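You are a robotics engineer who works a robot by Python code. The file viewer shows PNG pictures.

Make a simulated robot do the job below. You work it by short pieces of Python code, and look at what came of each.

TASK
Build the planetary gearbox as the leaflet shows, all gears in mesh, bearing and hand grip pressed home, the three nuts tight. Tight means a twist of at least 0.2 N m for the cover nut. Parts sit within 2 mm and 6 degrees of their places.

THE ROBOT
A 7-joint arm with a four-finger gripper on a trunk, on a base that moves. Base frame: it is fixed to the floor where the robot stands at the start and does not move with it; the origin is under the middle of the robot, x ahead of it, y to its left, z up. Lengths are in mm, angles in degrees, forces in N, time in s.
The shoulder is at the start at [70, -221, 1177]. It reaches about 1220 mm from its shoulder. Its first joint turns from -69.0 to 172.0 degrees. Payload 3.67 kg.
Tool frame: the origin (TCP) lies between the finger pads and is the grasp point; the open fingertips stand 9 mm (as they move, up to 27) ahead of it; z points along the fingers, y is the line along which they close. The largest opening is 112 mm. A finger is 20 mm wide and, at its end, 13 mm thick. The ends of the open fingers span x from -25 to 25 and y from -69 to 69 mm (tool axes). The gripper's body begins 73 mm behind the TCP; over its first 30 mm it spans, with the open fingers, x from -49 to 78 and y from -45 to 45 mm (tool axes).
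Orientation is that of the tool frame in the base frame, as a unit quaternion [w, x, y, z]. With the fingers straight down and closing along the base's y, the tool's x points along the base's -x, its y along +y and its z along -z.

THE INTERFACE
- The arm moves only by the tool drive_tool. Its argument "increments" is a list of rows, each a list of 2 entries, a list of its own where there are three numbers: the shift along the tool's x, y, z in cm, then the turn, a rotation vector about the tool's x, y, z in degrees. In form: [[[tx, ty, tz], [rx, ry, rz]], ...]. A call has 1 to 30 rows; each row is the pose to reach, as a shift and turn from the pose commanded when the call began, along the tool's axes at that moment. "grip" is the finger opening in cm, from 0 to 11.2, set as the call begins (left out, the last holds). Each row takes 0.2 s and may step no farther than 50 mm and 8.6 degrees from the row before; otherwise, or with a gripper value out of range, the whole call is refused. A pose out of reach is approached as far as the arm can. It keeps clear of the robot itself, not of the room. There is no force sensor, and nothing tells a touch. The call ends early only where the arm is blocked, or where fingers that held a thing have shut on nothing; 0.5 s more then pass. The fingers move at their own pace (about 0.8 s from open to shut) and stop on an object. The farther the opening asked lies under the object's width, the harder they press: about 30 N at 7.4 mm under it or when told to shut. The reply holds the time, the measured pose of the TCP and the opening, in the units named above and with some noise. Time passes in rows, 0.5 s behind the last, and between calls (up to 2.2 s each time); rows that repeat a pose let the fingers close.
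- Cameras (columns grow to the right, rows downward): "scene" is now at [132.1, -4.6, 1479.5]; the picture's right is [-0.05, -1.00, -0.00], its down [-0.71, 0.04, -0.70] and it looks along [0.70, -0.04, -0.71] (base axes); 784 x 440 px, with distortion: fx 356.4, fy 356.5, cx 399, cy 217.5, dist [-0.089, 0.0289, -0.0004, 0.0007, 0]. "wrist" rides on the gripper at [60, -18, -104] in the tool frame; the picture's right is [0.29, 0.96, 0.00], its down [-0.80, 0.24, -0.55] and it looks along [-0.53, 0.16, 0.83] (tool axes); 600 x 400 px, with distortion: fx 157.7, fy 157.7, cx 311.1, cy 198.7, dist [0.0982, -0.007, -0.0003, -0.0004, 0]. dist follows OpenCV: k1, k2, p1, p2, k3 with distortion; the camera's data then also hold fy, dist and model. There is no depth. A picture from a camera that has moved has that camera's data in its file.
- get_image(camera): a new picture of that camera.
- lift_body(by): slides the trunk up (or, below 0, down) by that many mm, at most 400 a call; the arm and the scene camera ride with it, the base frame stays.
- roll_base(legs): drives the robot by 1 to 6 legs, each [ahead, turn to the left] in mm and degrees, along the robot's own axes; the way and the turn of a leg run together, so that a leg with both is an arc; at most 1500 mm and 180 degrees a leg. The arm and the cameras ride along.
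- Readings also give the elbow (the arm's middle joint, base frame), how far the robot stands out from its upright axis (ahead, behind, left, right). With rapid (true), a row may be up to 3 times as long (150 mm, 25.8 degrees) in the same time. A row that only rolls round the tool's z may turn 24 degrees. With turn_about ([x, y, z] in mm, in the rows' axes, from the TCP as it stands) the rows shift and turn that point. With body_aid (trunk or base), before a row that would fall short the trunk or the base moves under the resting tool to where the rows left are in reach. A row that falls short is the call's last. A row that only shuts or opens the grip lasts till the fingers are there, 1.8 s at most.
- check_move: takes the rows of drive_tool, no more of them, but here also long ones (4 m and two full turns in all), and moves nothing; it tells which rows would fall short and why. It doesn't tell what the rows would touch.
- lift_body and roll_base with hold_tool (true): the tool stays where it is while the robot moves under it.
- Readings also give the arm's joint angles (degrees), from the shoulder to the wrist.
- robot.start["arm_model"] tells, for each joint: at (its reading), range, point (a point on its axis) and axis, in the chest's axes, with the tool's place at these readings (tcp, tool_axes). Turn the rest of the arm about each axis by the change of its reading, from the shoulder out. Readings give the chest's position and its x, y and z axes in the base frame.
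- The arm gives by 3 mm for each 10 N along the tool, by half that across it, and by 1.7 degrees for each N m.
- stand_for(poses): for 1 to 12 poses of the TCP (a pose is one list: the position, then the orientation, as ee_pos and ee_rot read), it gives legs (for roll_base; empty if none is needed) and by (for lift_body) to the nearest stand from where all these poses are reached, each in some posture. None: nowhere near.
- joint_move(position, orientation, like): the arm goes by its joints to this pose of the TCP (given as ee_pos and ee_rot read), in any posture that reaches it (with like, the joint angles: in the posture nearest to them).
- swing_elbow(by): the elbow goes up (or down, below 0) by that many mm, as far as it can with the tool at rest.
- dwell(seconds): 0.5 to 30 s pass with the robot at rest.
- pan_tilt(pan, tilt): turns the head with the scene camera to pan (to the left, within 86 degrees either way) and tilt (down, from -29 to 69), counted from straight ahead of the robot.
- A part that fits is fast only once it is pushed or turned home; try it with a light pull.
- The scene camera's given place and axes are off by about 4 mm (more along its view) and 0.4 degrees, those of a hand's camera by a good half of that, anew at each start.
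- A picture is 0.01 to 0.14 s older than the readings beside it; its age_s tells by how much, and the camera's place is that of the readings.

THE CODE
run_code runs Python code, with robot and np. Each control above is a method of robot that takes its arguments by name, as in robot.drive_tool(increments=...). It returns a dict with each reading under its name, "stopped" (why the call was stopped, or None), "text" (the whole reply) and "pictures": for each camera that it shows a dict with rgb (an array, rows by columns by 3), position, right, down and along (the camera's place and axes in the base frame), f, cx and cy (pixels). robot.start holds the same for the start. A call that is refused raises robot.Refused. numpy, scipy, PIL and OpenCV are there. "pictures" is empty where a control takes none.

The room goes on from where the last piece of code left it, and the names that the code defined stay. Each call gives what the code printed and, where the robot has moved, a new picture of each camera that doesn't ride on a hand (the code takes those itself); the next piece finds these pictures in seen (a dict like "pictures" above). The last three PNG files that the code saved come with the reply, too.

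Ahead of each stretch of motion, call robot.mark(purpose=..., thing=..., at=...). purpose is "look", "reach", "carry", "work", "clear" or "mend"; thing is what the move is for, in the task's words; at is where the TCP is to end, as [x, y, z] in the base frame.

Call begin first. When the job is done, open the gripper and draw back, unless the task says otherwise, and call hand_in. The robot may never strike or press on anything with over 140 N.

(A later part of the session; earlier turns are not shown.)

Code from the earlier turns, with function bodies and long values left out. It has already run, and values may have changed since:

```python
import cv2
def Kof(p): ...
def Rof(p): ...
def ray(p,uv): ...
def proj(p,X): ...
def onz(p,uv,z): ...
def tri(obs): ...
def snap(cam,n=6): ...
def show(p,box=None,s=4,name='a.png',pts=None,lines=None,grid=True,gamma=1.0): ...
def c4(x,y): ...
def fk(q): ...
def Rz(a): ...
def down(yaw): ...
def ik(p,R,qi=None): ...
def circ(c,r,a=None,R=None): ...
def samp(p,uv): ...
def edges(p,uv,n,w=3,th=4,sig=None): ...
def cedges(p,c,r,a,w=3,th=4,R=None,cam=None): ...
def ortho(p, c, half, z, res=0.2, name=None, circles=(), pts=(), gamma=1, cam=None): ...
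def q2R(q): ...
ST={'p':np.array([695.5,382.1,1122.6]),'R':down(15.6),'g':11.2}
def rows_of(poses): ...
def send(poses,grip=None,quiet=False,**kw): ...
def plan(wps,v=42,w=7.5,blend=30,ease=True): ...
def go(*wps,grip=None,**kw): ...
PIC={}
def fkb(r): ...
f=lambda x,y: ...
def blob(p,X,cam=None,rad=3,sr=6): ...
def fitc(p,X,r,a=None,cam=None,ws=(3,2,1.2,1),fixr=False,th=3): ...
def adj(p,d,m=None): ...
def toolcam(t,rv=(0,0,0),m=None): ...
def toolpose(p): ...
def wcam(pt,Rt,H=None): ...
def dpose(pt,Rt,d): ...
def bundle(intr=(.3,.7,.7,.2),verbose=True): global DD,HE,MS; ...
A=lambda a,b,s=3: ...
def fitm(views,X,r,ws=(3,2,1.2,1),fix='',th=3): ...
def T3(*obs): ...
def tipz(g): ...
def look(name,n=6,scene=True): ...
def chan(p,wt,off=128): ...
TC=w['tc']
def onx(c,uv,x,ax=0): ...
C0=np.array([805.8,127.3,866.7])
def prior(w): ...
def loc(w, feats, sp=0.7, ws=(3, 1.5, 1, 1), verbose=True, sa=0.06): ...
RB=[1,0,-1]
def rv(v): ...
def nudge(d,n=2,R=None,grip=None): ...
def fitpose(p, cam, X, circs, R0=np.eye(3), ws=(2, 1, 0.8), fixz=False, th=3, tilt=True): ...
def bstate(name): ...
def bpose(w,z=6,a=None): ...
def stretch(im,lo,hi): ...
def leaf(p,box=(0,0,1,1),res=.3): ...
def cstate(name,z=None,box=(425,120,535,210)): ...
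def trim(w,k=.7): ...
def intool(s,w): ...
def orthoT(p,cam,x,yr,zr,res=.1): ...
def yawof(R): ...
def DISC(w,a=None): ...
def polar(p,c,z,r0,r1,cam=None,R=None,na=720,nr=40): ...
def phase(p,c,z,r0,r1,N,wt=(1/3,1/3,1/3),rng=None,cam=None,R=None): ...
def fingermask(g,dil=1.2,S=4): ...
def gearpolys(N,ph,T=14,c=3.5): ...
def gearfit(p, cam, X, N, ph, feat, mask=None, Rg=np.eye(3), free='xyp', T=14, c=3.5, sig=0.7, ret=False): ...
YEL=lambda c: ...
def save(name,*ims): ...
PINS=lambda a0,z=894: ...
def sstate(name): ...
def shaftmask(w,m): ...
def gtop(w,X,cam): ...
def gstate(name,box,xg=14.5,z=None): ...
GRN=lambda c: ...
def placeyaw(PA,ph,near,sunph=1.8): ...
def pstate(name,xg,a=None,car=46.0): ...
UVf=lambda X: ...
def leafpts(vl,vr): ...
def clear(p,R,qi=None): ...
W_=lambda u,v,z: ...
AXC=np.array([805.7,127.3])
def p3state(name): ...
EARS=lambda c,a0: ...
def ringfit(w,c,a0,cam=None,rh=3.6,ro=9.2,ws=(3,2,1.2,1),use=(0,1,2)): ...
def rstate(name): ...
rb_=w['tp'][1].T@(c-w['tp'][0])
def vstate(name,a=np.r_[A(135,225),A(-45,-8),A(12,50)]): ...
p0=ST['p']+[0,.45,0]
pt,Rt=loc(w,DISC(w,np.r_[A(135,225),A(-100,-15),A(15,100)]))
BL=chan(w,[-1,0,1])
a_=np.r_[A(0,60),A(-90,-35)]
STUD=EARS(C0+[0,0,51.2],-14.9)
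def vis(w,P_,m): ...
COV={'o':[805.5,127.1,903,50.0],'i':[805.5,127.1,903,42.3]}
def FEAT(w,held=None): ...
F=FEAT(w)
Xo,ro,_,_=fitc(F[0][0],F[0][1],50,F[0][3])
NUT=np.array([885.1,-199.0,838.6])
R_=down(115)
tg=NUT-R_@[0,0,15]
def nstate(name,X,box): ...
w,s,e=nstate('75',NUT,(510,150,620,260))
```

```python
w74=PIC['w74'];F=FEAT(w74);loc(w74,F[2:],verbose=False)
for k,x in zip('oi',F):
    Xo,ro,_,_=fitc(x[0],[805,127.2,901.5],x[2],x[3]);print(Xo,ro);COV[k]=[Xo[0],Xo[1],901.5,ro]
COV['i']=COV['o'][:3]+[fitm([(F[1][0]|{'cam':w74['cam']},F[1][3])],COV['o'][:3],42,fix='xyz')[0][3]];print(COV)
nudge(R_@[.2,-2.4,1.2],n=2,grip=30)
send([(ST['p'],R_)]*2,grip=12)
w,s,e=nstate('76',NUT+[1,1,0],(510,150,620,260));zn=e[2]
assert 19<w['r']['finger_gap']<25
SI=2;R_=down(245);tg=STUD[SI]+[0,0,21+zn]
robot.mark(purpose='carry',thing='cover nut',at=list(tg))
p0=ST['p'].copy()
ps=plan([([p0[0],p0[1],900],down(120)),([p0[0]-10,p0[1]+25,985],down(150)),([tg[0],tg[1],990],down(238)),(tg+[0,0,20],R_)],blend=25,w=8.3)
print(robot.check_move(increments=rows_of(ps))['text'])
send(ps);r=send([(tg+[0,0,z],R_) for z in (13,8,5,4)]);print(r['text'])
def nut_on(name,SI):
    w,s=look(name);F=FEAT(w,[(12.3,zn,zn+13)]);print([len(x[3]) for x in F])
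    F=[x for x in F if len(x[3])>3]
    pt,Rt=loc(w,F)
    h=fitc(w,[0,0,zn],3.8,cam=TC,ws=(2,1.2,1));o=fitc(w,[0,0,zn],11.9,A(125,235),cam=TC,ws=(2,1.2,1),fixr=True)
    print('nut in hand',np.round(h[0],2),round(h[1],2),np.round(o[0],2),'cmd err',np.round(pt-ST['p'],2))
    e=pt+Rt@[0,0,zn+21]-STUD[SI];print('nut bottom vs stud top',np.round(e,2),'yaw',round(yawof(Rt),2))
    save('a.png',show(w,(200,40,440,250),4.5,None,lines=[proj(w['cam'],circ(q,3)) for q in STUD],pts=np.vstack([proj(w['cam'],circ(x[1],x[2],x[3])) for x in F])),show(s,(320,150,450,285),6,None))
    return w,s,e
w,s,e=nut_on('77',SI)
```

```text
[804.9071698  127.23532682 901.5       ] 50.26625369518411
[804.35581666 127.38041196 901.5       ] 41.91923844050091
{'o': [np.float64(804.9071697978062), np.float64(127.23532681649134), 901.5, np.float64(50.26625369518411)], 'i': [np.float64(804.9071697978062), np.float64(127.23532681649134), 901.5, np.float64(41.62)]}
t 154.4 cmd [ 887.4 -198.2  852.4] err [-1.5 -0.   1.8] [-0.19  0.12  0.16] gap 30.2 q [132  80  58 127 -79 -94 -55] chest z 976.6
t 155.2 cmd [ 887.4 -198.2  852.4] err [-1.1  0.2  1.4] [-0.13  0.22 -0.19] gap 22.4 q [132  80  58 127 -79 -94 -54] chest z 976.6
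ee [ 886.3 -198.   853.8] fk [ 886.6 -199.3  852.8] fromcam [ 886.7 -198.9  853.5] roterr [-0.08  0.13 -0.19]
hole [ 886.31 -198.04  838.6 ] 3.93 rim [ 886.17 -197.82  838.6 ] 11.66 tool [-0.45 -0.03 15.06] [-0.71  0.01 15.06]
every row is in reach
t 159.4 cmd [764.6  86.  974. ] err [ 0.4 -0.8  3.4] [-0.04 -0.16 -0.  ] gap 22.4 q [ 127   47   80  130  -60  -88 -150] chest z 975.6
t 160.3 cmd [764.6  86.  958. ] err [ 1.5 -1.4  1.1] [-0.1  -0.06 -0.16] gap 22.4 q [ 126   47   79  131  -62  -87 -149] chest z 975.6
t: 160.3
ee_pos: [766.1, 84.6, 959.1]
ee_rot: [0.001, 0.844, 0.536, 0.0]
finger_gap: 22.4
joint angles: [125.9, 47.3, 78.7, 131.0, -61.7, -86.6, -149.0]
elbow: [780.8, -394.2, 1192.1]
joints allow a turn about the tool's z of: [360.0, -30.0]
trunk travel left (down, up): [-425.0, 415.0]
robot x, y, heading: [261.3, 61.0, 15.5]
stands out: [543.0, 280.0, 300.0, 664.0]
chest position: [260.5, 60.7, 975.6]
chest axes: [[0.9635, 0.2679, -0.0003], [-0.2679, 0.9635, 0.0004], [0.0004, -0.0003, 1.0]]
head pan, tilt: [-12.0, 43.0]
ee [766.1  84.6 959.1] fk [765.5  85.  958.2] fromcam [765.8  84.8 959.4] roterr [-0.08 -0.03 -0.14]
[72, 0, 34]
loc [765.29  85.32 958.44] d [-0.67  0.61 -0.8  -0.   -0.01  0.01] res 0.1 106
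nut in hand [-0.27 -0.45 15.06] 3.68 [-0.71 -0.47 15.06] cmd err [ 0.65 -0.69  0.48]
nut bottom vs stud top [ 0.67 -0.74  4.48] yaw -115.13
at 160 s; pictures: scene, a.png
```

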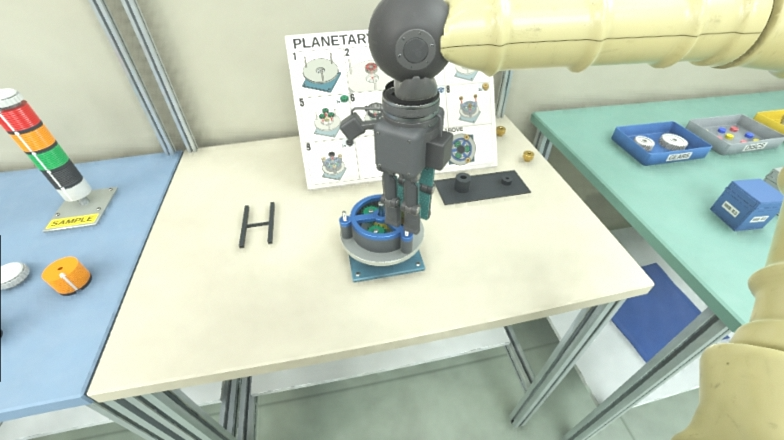

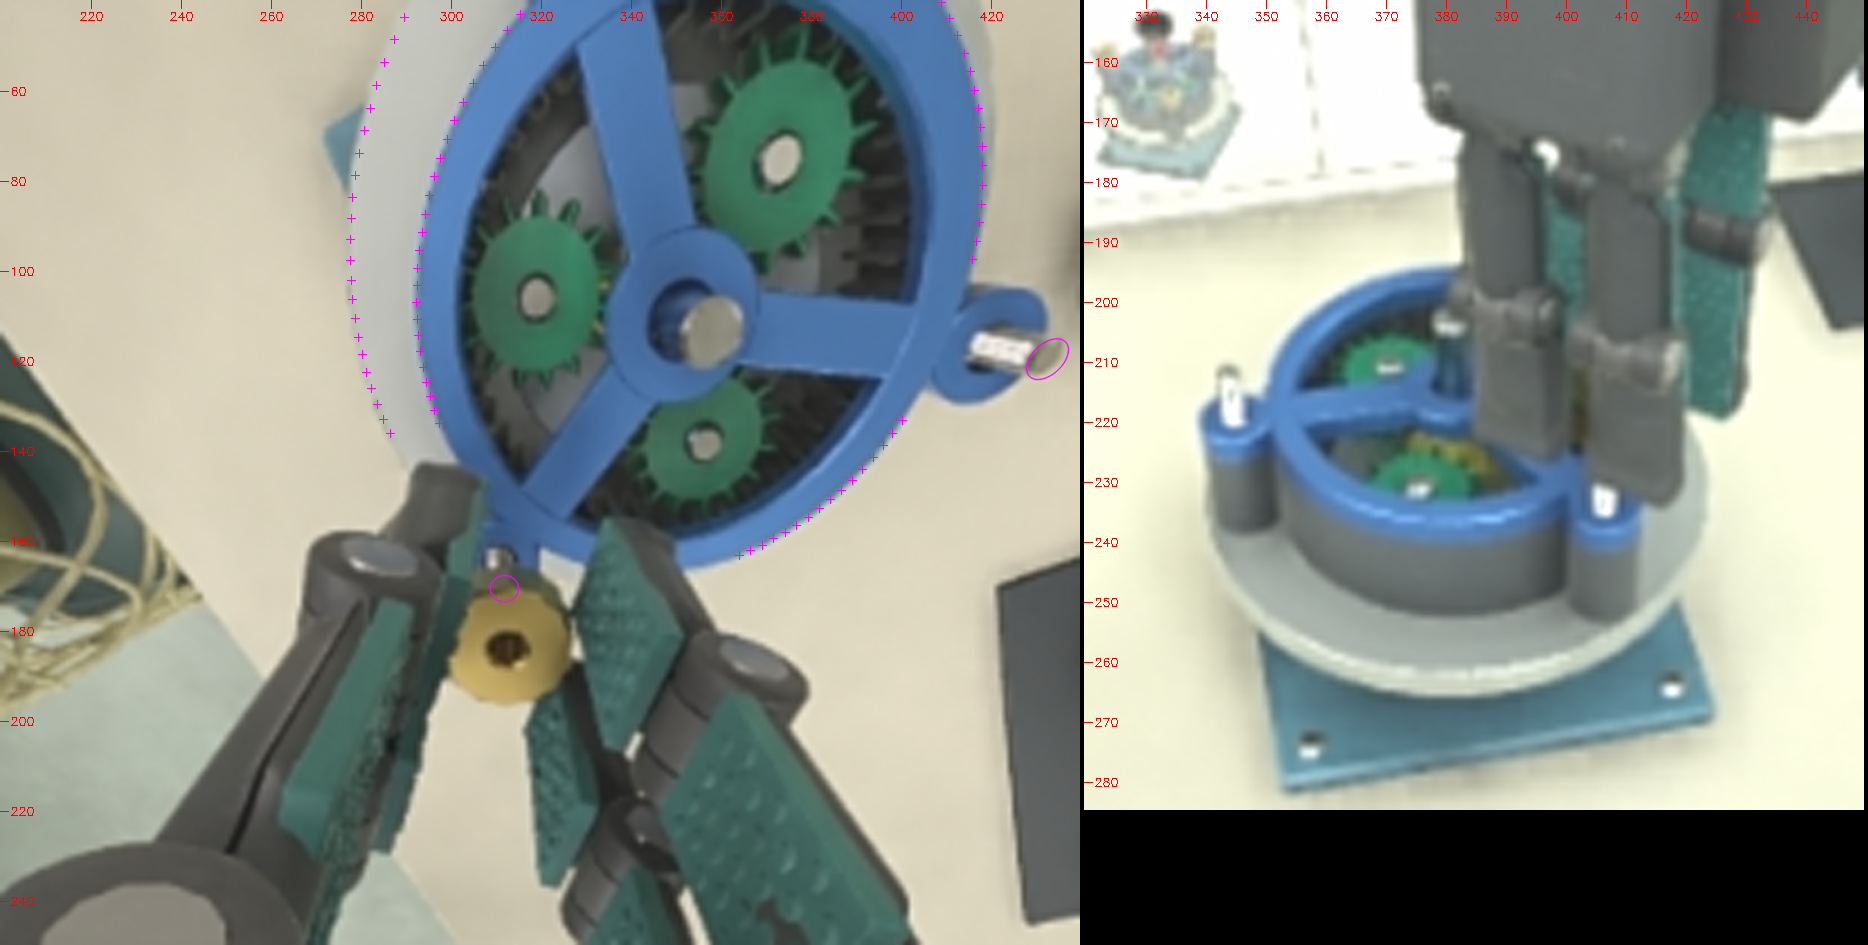

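```python
import inspect
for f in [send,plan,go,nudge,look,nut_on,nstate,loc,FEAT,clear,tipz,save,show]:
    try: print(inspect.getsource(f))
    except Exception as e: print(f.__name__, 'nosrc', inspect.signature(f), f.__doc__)
print(ST['p'],yawof(ST['R']),ST['r']['text'])
w,s,e=nut_on('78',2)
```

```text
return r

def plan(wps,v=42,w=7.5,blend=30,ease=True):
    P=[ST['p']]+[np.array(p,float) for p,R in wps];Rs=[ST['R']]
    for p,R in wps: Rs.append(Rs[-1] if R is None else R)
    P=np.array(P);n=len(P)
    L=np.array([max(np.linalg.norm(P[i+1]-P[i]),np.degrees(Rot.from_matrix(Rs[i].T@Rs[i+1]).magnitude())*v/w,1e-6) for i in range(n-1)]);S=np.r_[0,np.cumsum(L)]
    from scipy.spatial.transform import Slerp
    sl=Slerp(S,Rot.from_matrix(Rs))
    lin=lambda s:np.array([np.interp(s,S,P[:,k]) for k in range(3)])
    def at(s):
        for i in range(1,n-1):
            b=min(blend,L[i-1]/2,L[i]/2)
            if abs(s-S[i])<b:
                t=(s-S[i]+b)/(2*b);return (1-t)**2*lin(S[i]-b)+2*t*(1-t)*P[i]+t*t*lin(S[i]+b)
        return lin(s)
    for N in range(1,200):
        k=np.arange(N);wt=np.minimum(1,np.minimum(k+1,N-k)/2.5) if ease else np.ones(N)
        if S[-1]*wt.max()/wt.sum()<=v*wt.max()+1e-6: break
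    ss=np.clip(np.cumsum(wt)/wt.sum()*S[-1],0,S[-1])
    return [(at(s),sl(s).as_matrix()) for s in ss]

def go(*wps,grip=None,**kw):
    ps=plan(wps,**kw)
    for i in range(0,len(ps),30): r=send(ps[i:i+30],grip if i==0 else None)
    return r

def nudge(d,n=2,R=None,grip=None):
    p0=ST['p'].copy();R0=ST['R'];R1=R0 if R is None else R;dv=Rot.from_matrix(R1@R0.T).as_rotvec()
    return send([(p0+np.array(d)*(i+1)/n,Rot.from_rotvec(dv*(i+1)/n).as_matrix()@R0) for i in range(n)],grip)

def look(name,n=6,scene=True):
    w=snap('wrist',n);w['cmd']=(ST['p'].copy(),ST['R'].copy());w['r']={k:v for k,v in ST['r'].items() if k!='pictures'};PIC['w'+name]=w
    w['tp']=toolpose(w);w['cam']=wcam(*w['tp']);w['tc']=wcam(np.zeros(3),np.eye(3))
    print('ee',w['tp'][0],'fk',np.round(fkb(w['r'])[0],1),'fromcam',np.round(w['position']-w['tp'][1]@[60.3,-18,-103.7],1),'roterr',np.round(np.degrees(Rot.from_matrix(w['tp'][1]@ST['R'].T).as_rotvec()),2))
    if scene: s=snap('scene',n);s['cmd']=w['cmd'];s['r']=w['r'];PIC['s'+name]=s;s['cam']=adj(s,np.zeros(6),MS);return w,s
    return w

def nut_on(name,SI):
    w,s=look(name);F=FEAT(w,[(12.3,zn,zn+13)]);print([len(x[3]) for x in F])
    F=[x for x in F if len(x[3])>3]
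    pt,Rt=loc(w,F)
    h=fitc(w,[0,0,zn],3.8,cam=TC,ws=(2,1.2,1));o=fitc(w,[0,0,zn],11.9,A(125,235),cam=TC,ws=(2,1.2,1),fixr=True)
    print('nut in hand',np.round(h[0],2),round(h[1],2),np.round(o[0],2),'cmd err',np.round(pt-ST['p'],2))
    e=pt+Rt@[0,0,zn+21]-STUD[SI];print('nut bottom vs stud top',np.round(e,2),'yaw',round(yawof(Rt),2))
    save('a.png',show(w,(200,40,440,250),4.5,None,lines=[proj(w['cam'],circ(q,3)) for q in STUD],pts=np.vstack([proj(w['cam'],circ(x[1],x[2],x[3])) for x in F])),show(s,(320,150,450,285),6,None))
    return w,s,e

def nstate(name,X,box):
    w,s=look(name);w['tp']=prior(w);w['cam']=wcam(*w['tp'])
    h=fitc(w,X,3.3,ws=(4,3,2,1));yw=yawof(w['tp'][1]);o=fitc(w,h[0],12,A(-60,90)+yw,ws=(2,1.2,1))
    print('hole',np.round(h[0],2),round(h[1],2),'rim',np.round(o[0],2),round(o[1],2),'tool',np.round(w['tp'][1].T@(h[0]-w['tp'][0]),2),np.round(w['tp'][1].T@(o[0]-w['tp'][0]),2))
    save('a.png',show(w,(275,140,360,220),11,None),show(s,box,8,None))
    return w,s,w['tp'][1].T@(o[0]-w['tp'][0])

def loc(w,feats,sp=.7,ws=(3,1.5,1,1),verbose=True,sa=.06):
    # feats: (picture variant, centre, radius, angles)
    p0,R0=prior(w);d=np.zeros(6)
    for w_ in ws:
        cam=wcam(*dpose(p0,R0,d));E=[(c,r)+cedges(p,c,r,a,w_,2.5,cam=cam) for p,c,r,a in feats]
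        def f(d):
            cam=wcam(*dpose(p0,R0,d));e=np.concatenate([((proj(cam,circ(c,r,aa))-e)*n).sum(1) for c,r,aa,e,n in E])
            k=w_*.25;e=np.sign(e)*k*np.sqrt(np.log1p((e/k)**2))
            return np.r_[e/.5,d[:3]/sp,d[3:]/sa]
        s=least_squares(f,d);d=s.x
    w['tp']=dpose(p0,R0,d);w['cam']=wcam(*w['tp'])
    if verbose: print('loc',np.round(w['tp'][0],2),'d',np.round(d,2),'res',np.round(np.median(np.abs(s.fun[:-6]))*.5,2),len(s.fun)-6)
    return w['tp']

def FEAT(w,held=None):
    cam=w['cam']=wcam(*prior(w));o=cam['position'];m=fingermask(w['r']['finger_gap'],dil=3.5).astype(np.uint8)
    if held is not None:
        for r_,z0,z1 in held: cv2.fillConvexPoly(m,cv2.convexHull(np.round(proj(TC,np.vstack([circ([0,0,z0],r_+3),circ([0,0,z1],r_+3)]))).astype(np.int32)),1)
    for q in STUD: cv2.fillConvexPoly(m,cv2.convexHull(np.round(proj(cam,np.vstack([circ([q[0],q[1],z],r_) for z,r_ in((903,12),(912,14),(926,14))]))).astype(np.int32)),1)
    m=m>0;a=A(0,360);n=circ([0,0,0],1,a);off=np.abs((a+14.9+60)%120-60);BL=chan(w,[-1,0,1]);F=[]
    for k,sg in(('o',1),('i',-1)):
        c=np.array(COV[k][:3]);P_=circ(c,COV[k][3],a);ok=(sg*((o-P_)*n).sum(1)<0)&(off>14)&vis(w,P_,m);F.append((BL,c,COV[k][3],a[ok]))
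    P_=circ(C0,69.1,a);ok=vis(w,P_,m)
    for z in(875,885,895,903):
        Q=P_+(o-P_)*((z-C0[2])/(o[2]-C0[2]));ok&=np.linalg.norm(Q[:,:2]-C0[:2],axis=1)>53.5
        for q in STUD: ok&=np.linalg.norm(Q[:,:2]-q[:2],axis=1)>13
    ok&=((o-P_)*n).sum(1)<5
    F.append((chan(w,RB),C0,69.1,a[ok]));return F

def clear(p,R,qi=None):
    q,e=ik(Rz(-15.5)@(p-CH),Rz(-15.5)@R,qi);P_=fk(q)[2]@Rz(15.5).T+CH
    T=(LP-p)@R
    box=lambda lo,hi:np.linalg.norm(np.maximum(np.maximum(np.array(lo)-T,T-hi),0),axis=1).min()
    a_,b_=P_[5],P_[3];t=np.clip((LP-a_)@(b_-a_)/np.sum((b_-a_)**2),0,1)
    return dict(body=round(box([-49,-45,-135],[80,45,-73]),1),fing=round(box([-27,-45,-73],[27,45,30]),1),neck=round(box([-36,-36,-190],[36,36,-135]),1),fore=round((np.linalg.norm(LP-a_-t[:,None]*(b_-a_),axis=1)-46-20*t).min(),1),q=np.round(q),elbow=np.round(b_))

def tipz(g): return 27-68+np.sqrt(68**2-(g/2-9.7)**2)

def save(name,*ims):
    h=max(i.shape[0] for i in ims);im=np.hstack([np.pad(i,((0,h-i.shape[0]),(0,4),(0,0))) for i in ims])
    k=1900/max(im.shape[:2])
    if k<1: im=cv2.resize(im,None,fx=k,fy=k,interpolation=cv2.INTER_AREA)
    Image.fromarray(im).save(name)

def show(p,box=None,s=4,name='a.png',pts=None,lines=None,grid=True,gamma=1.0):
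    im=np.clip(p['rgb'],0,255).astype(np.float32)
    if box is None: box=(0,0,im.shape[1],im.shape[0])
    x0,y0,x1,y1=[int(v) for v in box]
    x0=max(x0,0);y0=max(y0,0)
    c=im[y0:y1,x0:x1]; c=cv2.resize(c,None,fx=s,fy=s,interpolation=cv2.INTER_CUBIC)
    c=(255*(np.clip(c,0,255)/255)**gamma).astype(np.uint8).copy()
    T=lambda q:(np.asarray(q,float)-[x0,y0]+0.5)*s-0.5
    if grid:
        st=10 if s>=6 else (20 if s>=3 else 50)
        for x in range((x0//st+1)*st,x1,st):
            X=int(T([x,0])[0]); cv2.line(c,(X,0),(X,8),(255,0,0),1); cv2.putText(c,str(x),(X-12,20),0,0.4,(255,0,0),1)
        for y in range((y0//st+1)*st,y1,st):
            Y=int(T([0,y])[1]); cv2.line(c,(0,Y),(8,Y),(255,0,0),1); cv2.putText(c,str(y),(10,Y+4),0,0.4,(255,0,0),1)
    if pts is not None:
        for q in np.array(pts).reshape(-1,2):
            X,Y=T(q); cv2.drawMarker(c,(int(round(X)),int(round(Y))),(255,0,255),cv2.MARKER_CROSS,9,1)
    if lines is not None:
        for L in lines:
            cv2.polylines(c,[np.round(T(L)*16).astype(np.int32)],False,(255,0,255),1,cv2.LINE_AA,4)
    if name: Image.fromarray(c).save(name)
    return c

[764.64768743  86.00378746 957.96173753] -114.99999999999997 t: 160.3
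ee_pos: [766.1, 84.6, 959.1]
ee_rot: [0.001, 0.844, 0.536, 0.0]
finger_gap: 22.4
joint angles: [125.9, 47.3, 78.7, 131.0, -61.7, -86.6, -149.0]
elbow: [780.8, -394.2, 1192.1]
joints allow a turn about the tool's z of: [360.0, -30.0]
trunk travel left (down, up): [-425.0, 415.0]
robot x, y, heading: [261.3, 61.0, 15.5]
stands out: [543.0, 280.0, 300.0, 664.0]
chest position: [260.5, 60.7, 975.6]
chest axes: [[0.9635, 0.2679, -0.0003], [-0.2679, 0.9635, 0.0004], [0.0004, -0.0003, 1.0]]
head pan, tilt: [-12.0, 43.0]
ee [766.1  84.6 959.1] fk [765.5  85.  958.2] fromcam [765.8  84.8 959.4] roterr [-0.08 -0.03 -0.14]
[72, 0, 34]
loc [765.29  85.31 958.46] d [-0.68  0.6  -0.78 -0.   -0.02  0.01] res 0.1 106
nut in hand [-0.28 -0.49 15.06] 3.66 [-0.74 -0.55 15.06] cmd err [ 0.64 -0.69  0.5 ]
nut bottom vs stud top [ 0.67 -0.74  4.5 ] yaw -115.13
at 160 s; pictures: a.png
```

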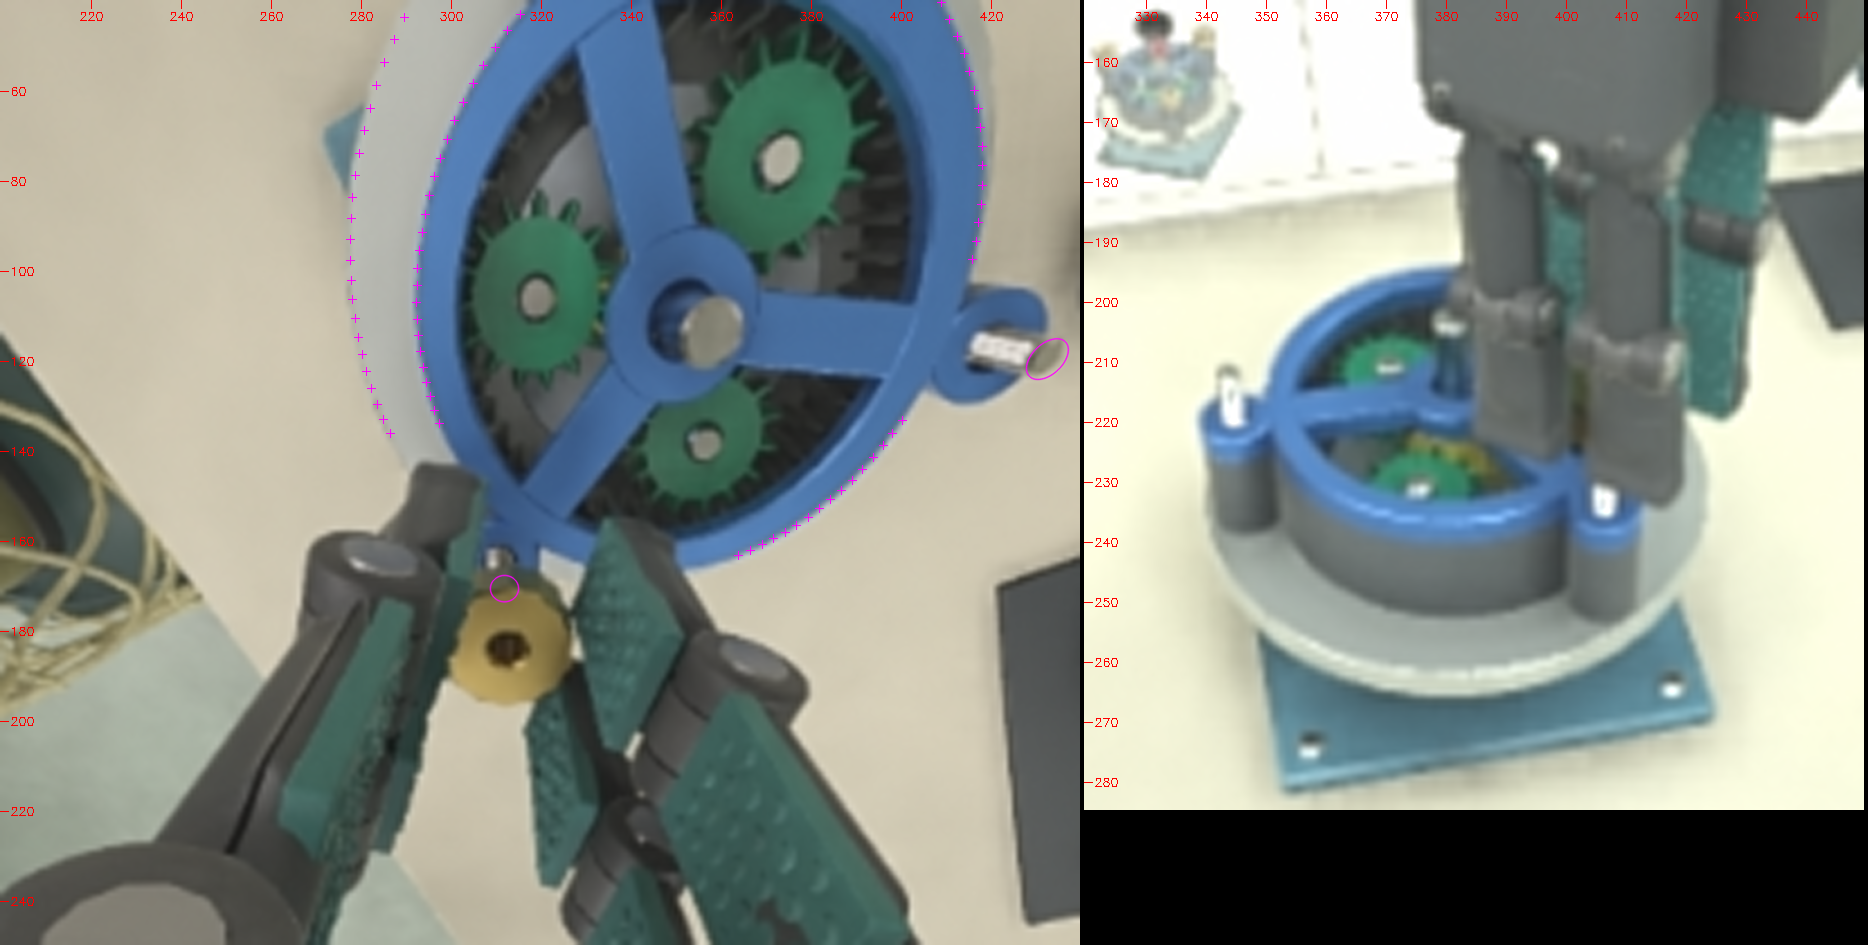

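```python
robot.mark(purpose='carry',thing='cover nut',at=[764.5,86.7,949])
r=nudge([-0.15,0.7,-8.5],4);print(r['ee_pos'],r['finger_gap'],r['stopped'])
w,s,e=nut_on('79',2)
```

```text
t 161.4 cmd [764.5  86.7 949.5] err [ 0.1 -1.1 -1.3] [ 0.06 -0.1  -0.16] gap 22.4 q [ 126   47   78  132  -63  -86 -149] chest z 975.6
[764.6, 85.6, 948.2] 22.4 None
ee [764.6  85.6 948.2] fk [764.8  86.3 948.9] fromcam [763.2  85.2 949.6] roterr [ 0.02 -0.14 -0.19]
[71, 0, 31]
loc [763.98  86.45 948.56] d [ 0.09  1.05 -0.32 -0.01 -0.02  0.  ] res 0.16 102
nut in hand [-0.13 -0.27 15.06] 3.7 [-0.73 -0.53 15.06] cmd err [-0.51 -0.25 -0.9 ]
nut bottom vs stud top [-0.56  0.46 -5.4 ] yaw -115.19
at 161 s; pictures: scene, a.png
```

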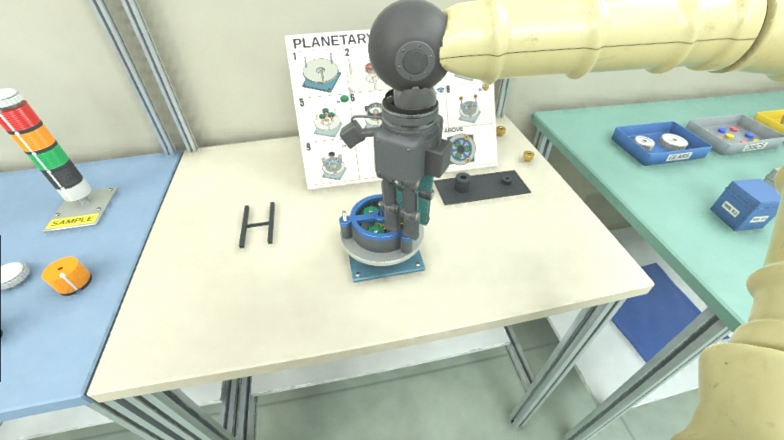

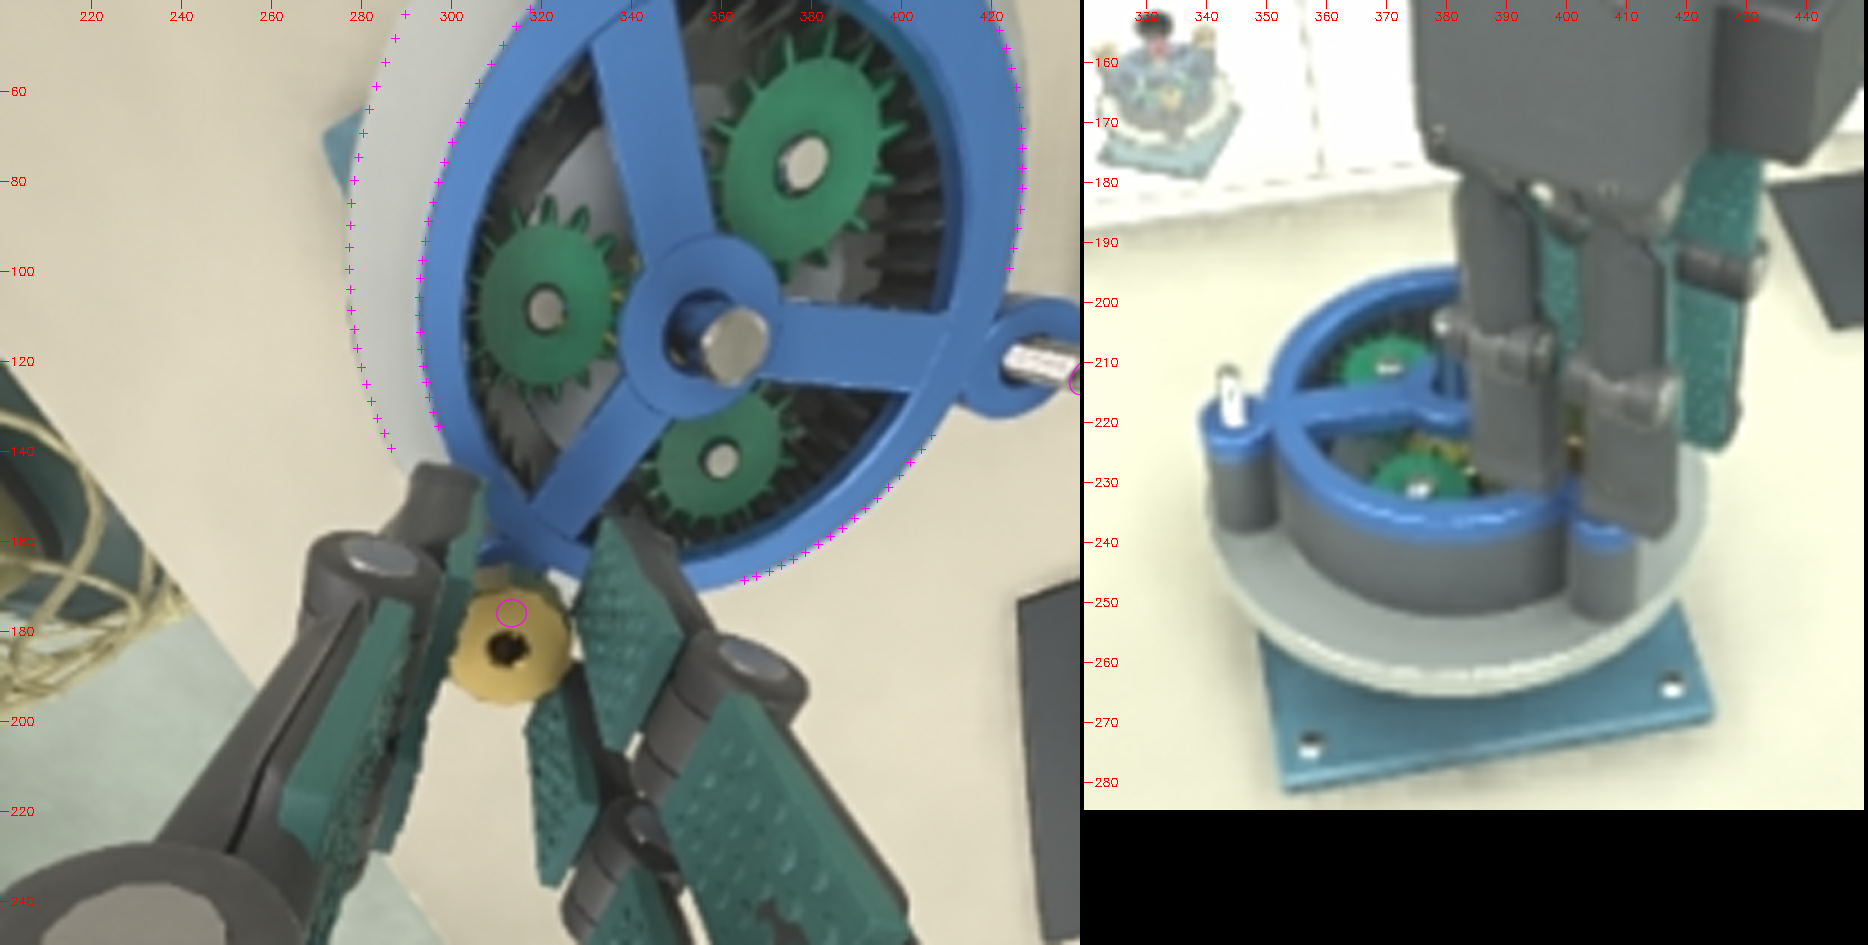

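```python
robot.mark(purpose='carry',thing='cover nut',at=[764.9,86.5,942])
r=nudge([0.5,-0.15,-7],4);print(r['ee_pos'],r['finger_gap'],r['stopped'])
w,s,e=nut_on('80',2)
```

```text
t 162.5 cmd [765.   86.6 942.5] err [-0.6 -0.5  0.8] [ 0.06 -0.1  -0.  ] gap 22.4 q [ 125   47   78  132  -63  -85 -148] chest z 975.6
[764.4, 86.1, 943.3] 22.4 None
ee [764.4  86.1 943.3] fk [765.   87.2 943.4] fromcam [764.8  87.2 944.2] roterr [ 0.01 -0.07 -0.07]
[70, 0, 29]
loc [764.34  87.02 942.5 ] d [-0.25  0.38 -1.24 -0.02 -0.01  0.  ] res 0.1 98
nut in hand [-0.12 -0.28 15.06] 3.75 [-0.58 -0.37 15.06] cmd err [-0.65  0.46  0.03]
nut bottom vs stud top [ -0.25   1.01 -11.47] yaw -115.07
at 163 s; pictures: scene, a.png
```

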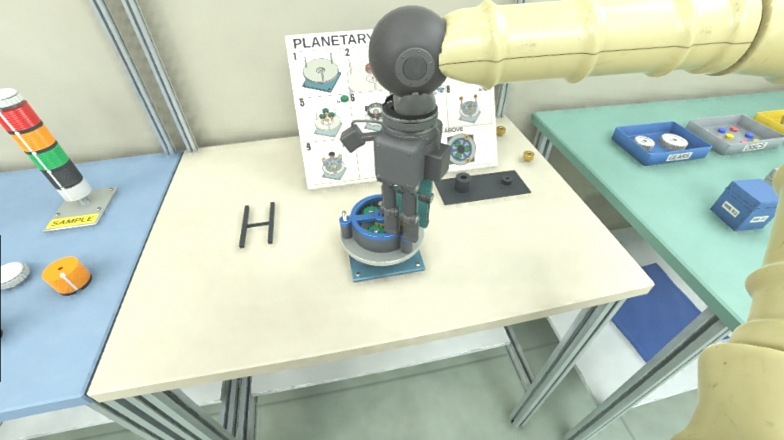

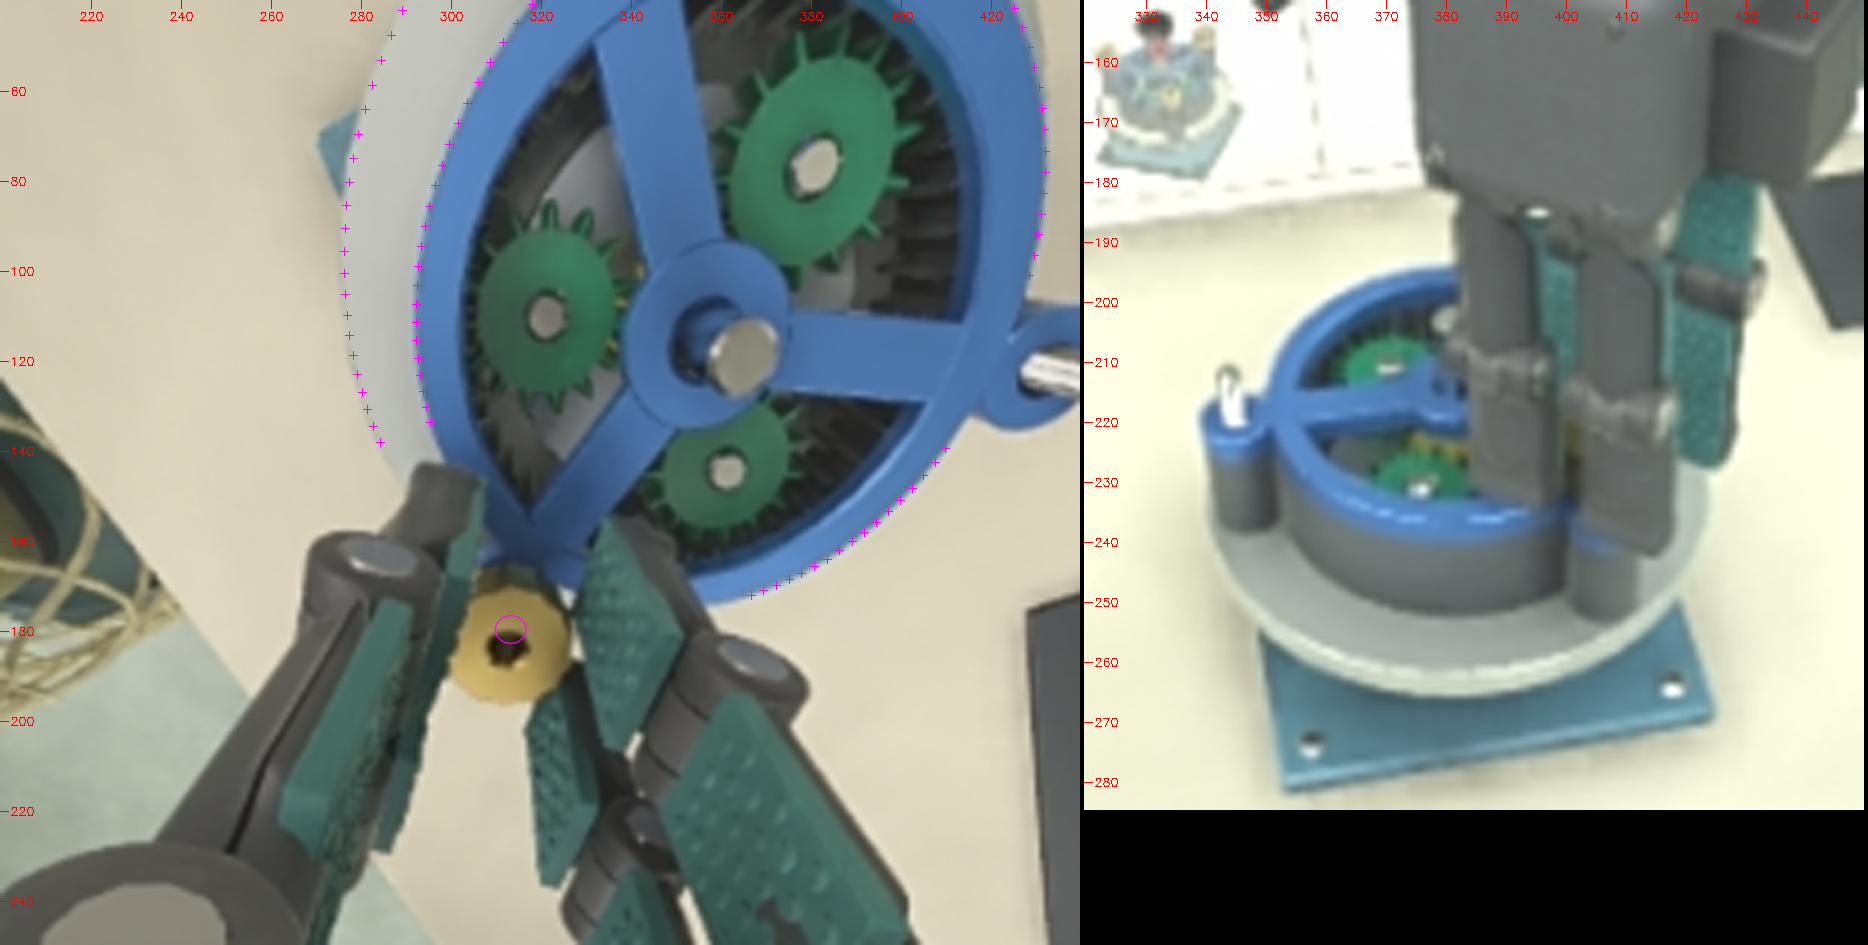

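```python
robot.mark(purpose='work',thing='cover nut',at=[764.9,86.2,939.5])
r=nudge([0.0,-0.4,-3],2);print(r['ee_pos'],r['finger_gap'],r['stopped'])
w,s,e=nut_on('81',2)
```

```text
t 163.1 cmd [765.   86.2 939.5] err [-0.6 -0.1  3.8] [ 0.06 -0.1  -0.  ] gap 22.4 q [ 125   47   78  132  -63  -85 -148] chest z 975.8
[764.4, 86.1, 943.3] 22.4 None
ee [764.4  86.1 943.3] fk [765.2  86.5 943.2] fromcam [764.8  87.2 944.2] roterr [ 0.01 -0.09 -0.08]
[70, 0, 30]
loc [764.33  87.02 942.51] d [-0.28  0.38 -1.22 -0.01 -0.01  0.  ] res 0.1 99
nut in hand [-0.14 -0.27 15.06] 3.76 [-0.58 -0.33 15.06] cmd err [-0.67  0.87  3.05]
nut bottom vs stud top [ -0.26   1.02 -11.45] yaw -115.08
at 163 s; pictures: scene, a.png
```

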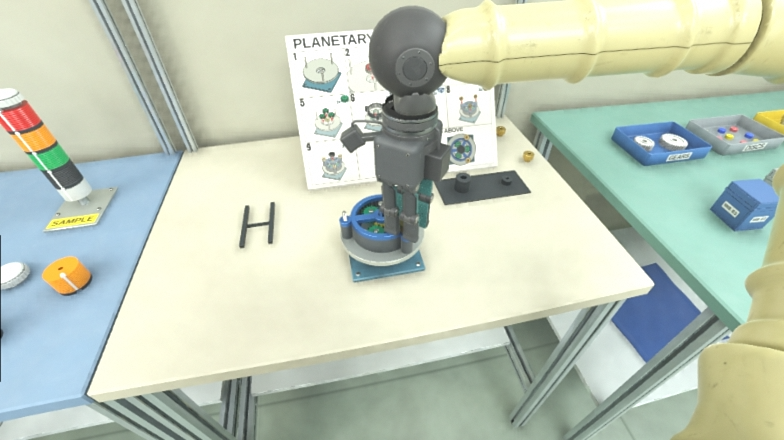

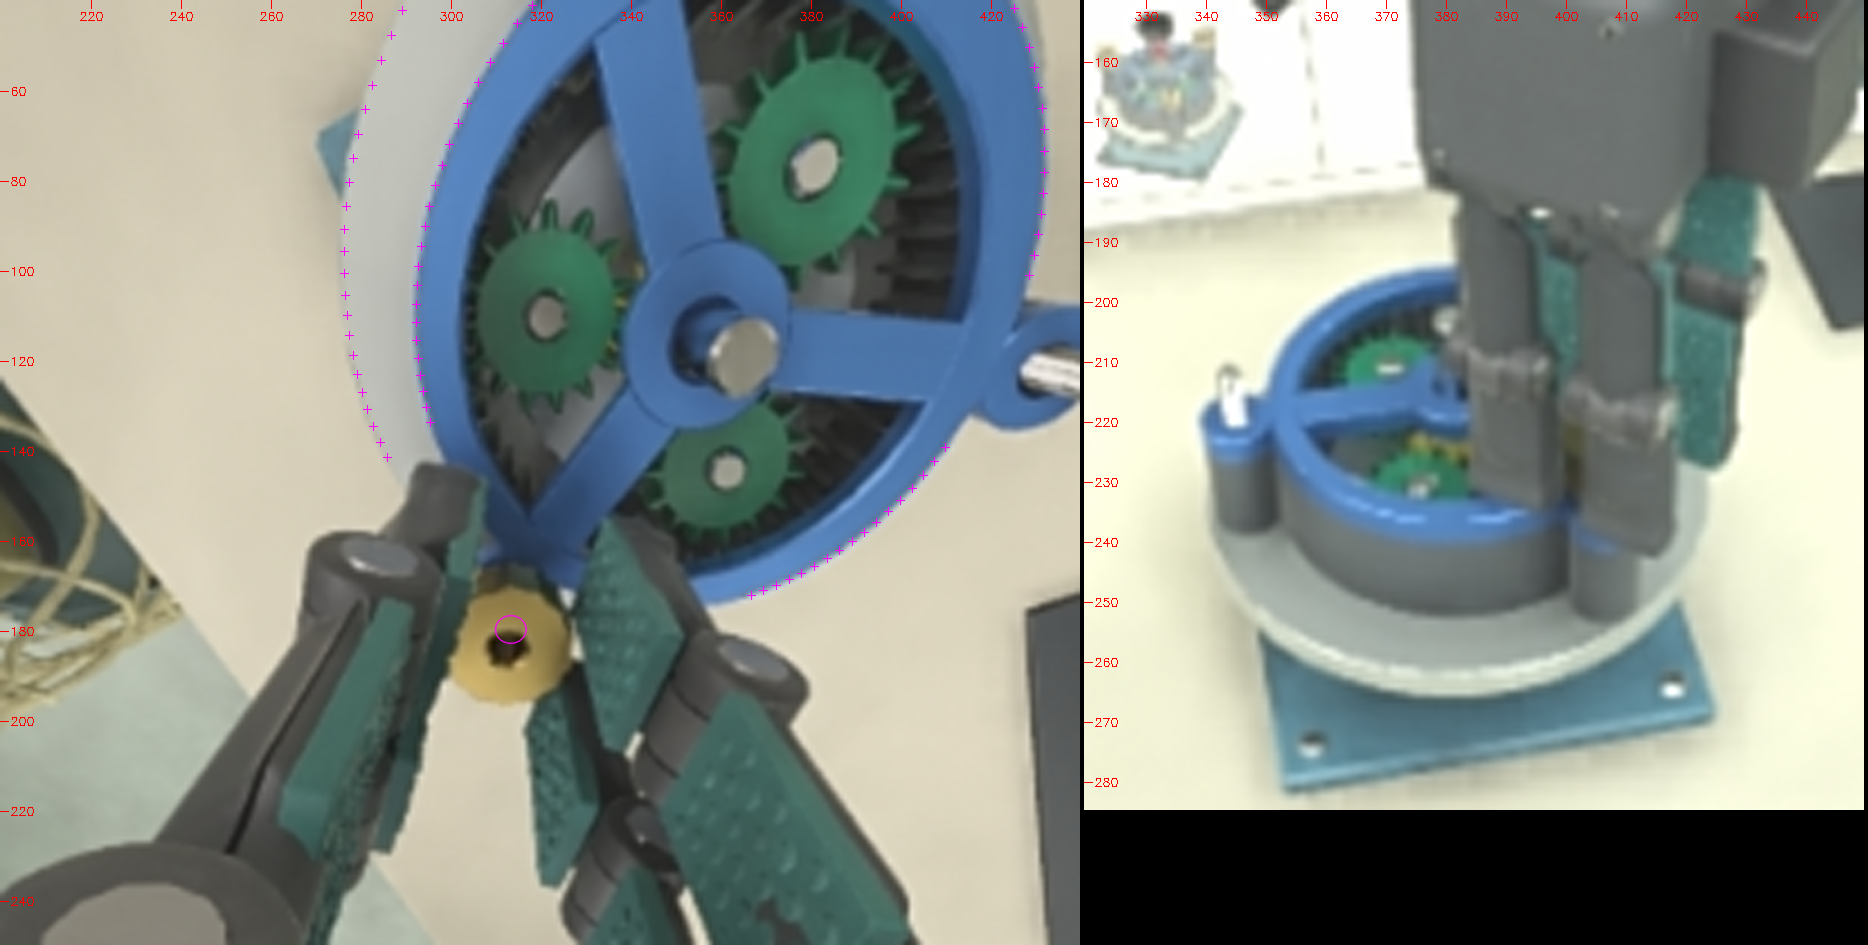

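```python
def twist(deg,dz=0,step=18,grip=None,dxy=(0,0)):
    # clockwise from above by deg
    N=1
    while True:
        k=np.arange(N);wt=np.minimum(1,np.minimum(k+1,N-k)/2.0)
        if abs(deg)*wt.max()/wt.sum()<=step: break
        N+=1
    f=np.cumsum(wt)/wt.sum();p0=ST['p'].copy();R0=ST['R'].copy()
    return send([(p0+np.array([dxy[0],dxy[1],dz])*t,Rz(-deg*t)@R0) for t in f],grip)
robot.mark(purpose='work',thing='cover nut',at=[765,86.2,941])
r=twist(180);print(r['ee_pos'],r['finger_gap'],r['stopped'])
w,s,e=nut_on('82',2)
```

```text
t 165.7 cmd [765.   86.2 939.5] err [-1.6  0.6  3.6] [ 0.06 -0.1  -0.07] gap 22.4 q [148  39  51 132 -53 -68  21] chest z 975.3
[763.4, 86.8, 943.1] 22.4 None
ee [763.4  86.8 943.1] fk [764.   86.6 942.1] fromcam [763.9  85.7 943.4] roterr [ 0.12 -0.04  0.  ]
[6, 0, 15]
loc [763.66  85.72 942.7 ] d [-0.01 -0.52 -0.57 -0.01  0.   -0.  ] res 0.1 21
nut in hand [-0.08 -0.29 15.06] 3.67 [-0.72 -0.21 15.06] cmd err [-1.33 -0.43  3.24]
nut bottom vs stud top [ -0.96  -0.21 -11.26] yaw 65.0
at 166 s; pictures: scene, a.png
```

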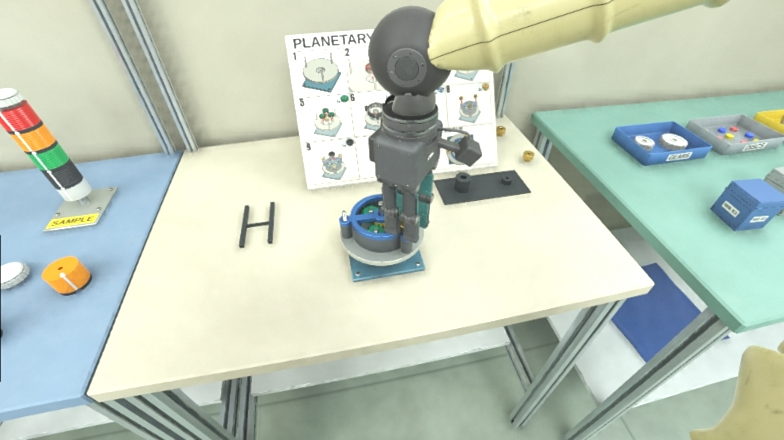

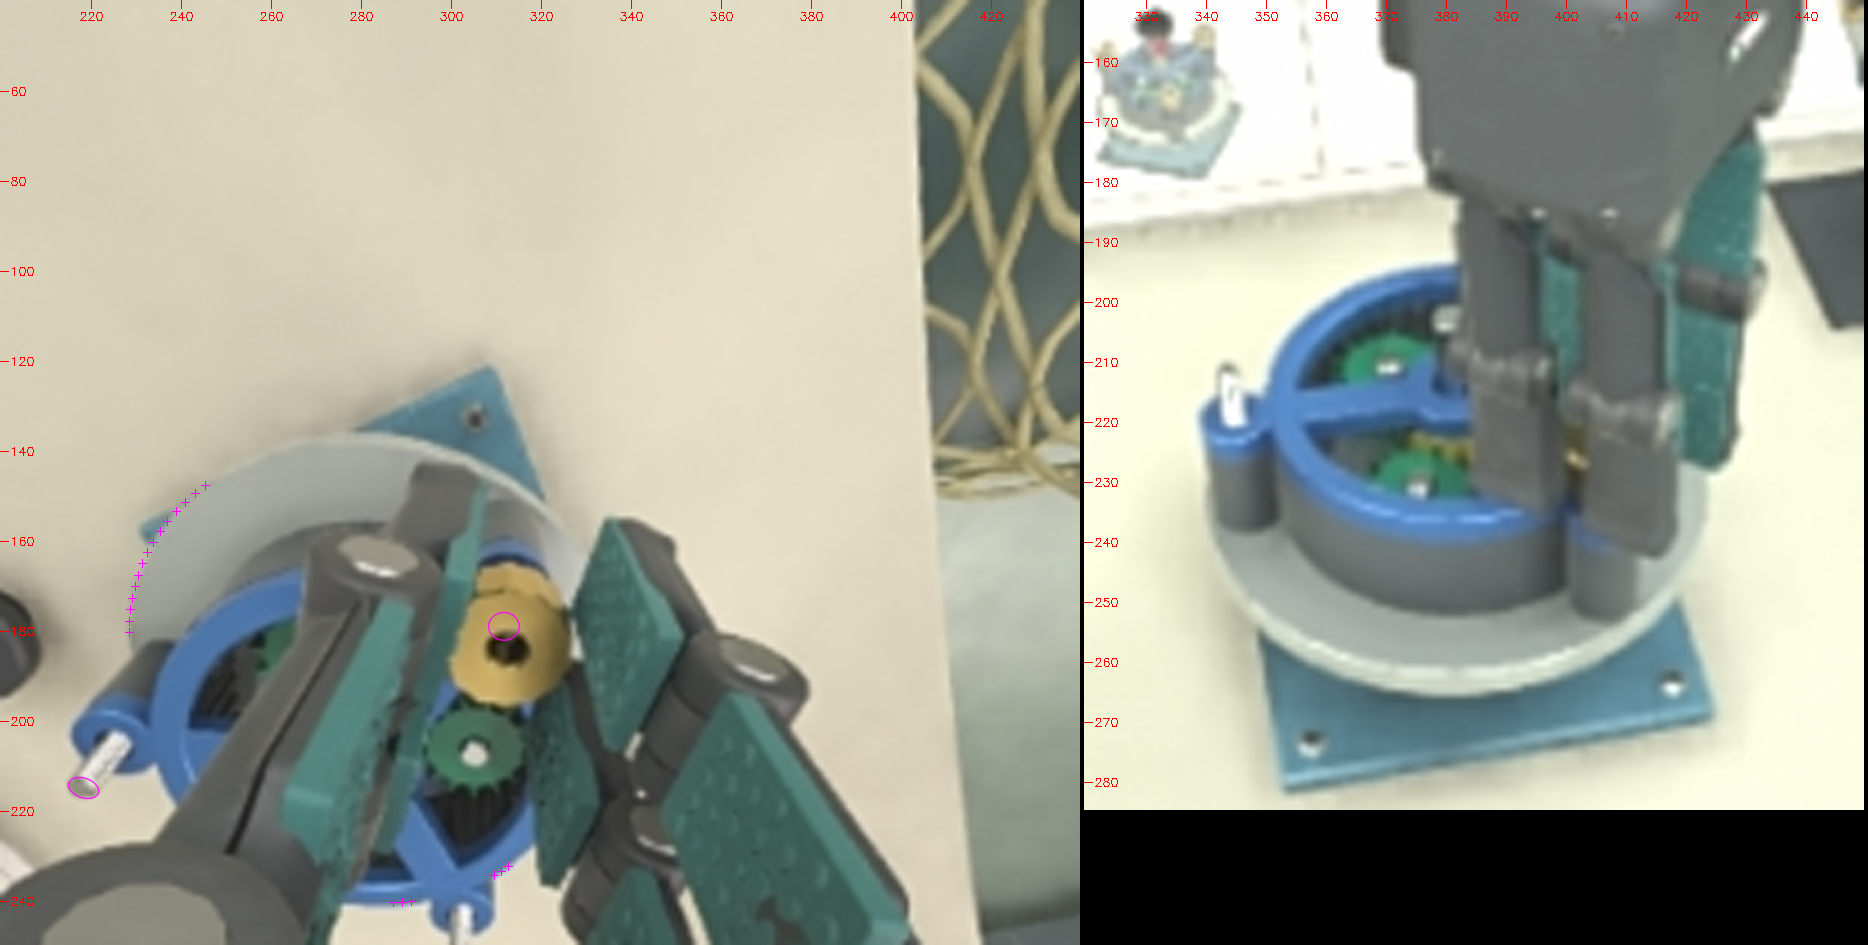

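```python
print(ST['r']['text'])
save('a.png',*[show(PIC['w'+k],(290,155,335,205),13,None,gamma=.8) for k in('79','81','82')])
save('b.png',*[show(PIC['s'+k],(380,205,425,255),13,None,gamma=.8) for k in('79','81','82')])
```

```text
t: 165.7
ee_pos: [763.4, 86.8, 943.1]
ee_rot: [0.001, -0.537, 0.844, 0.0]
finger_gap: 22.4
joint angles: [148.5, 38.9, 51.2, 131.9, -53.3, -67.9, 20.6]
elbow: [702.0, -359.6, 1323.1]
joints allow a turn about the tool's z of: [180.0, -210.0]
trunk travel left (down, up): [-425.0, 415.0]
robot x, y, heading: [261.3, 61.0, 15.5]
stands out: [550.0, 280.0, 300.0, 621.0]
chest position: [260.1, 60.6, 975.3]
chest axes: [[0.9634, 0.2679, 0.0002], [-0.2679, 0.9634, 0.0004], [-0.0001, -0.0004, 1.0]]
head pan, tilt: [-12.0, 43.0]
at 166 s; pictures: a.png, b.png
```

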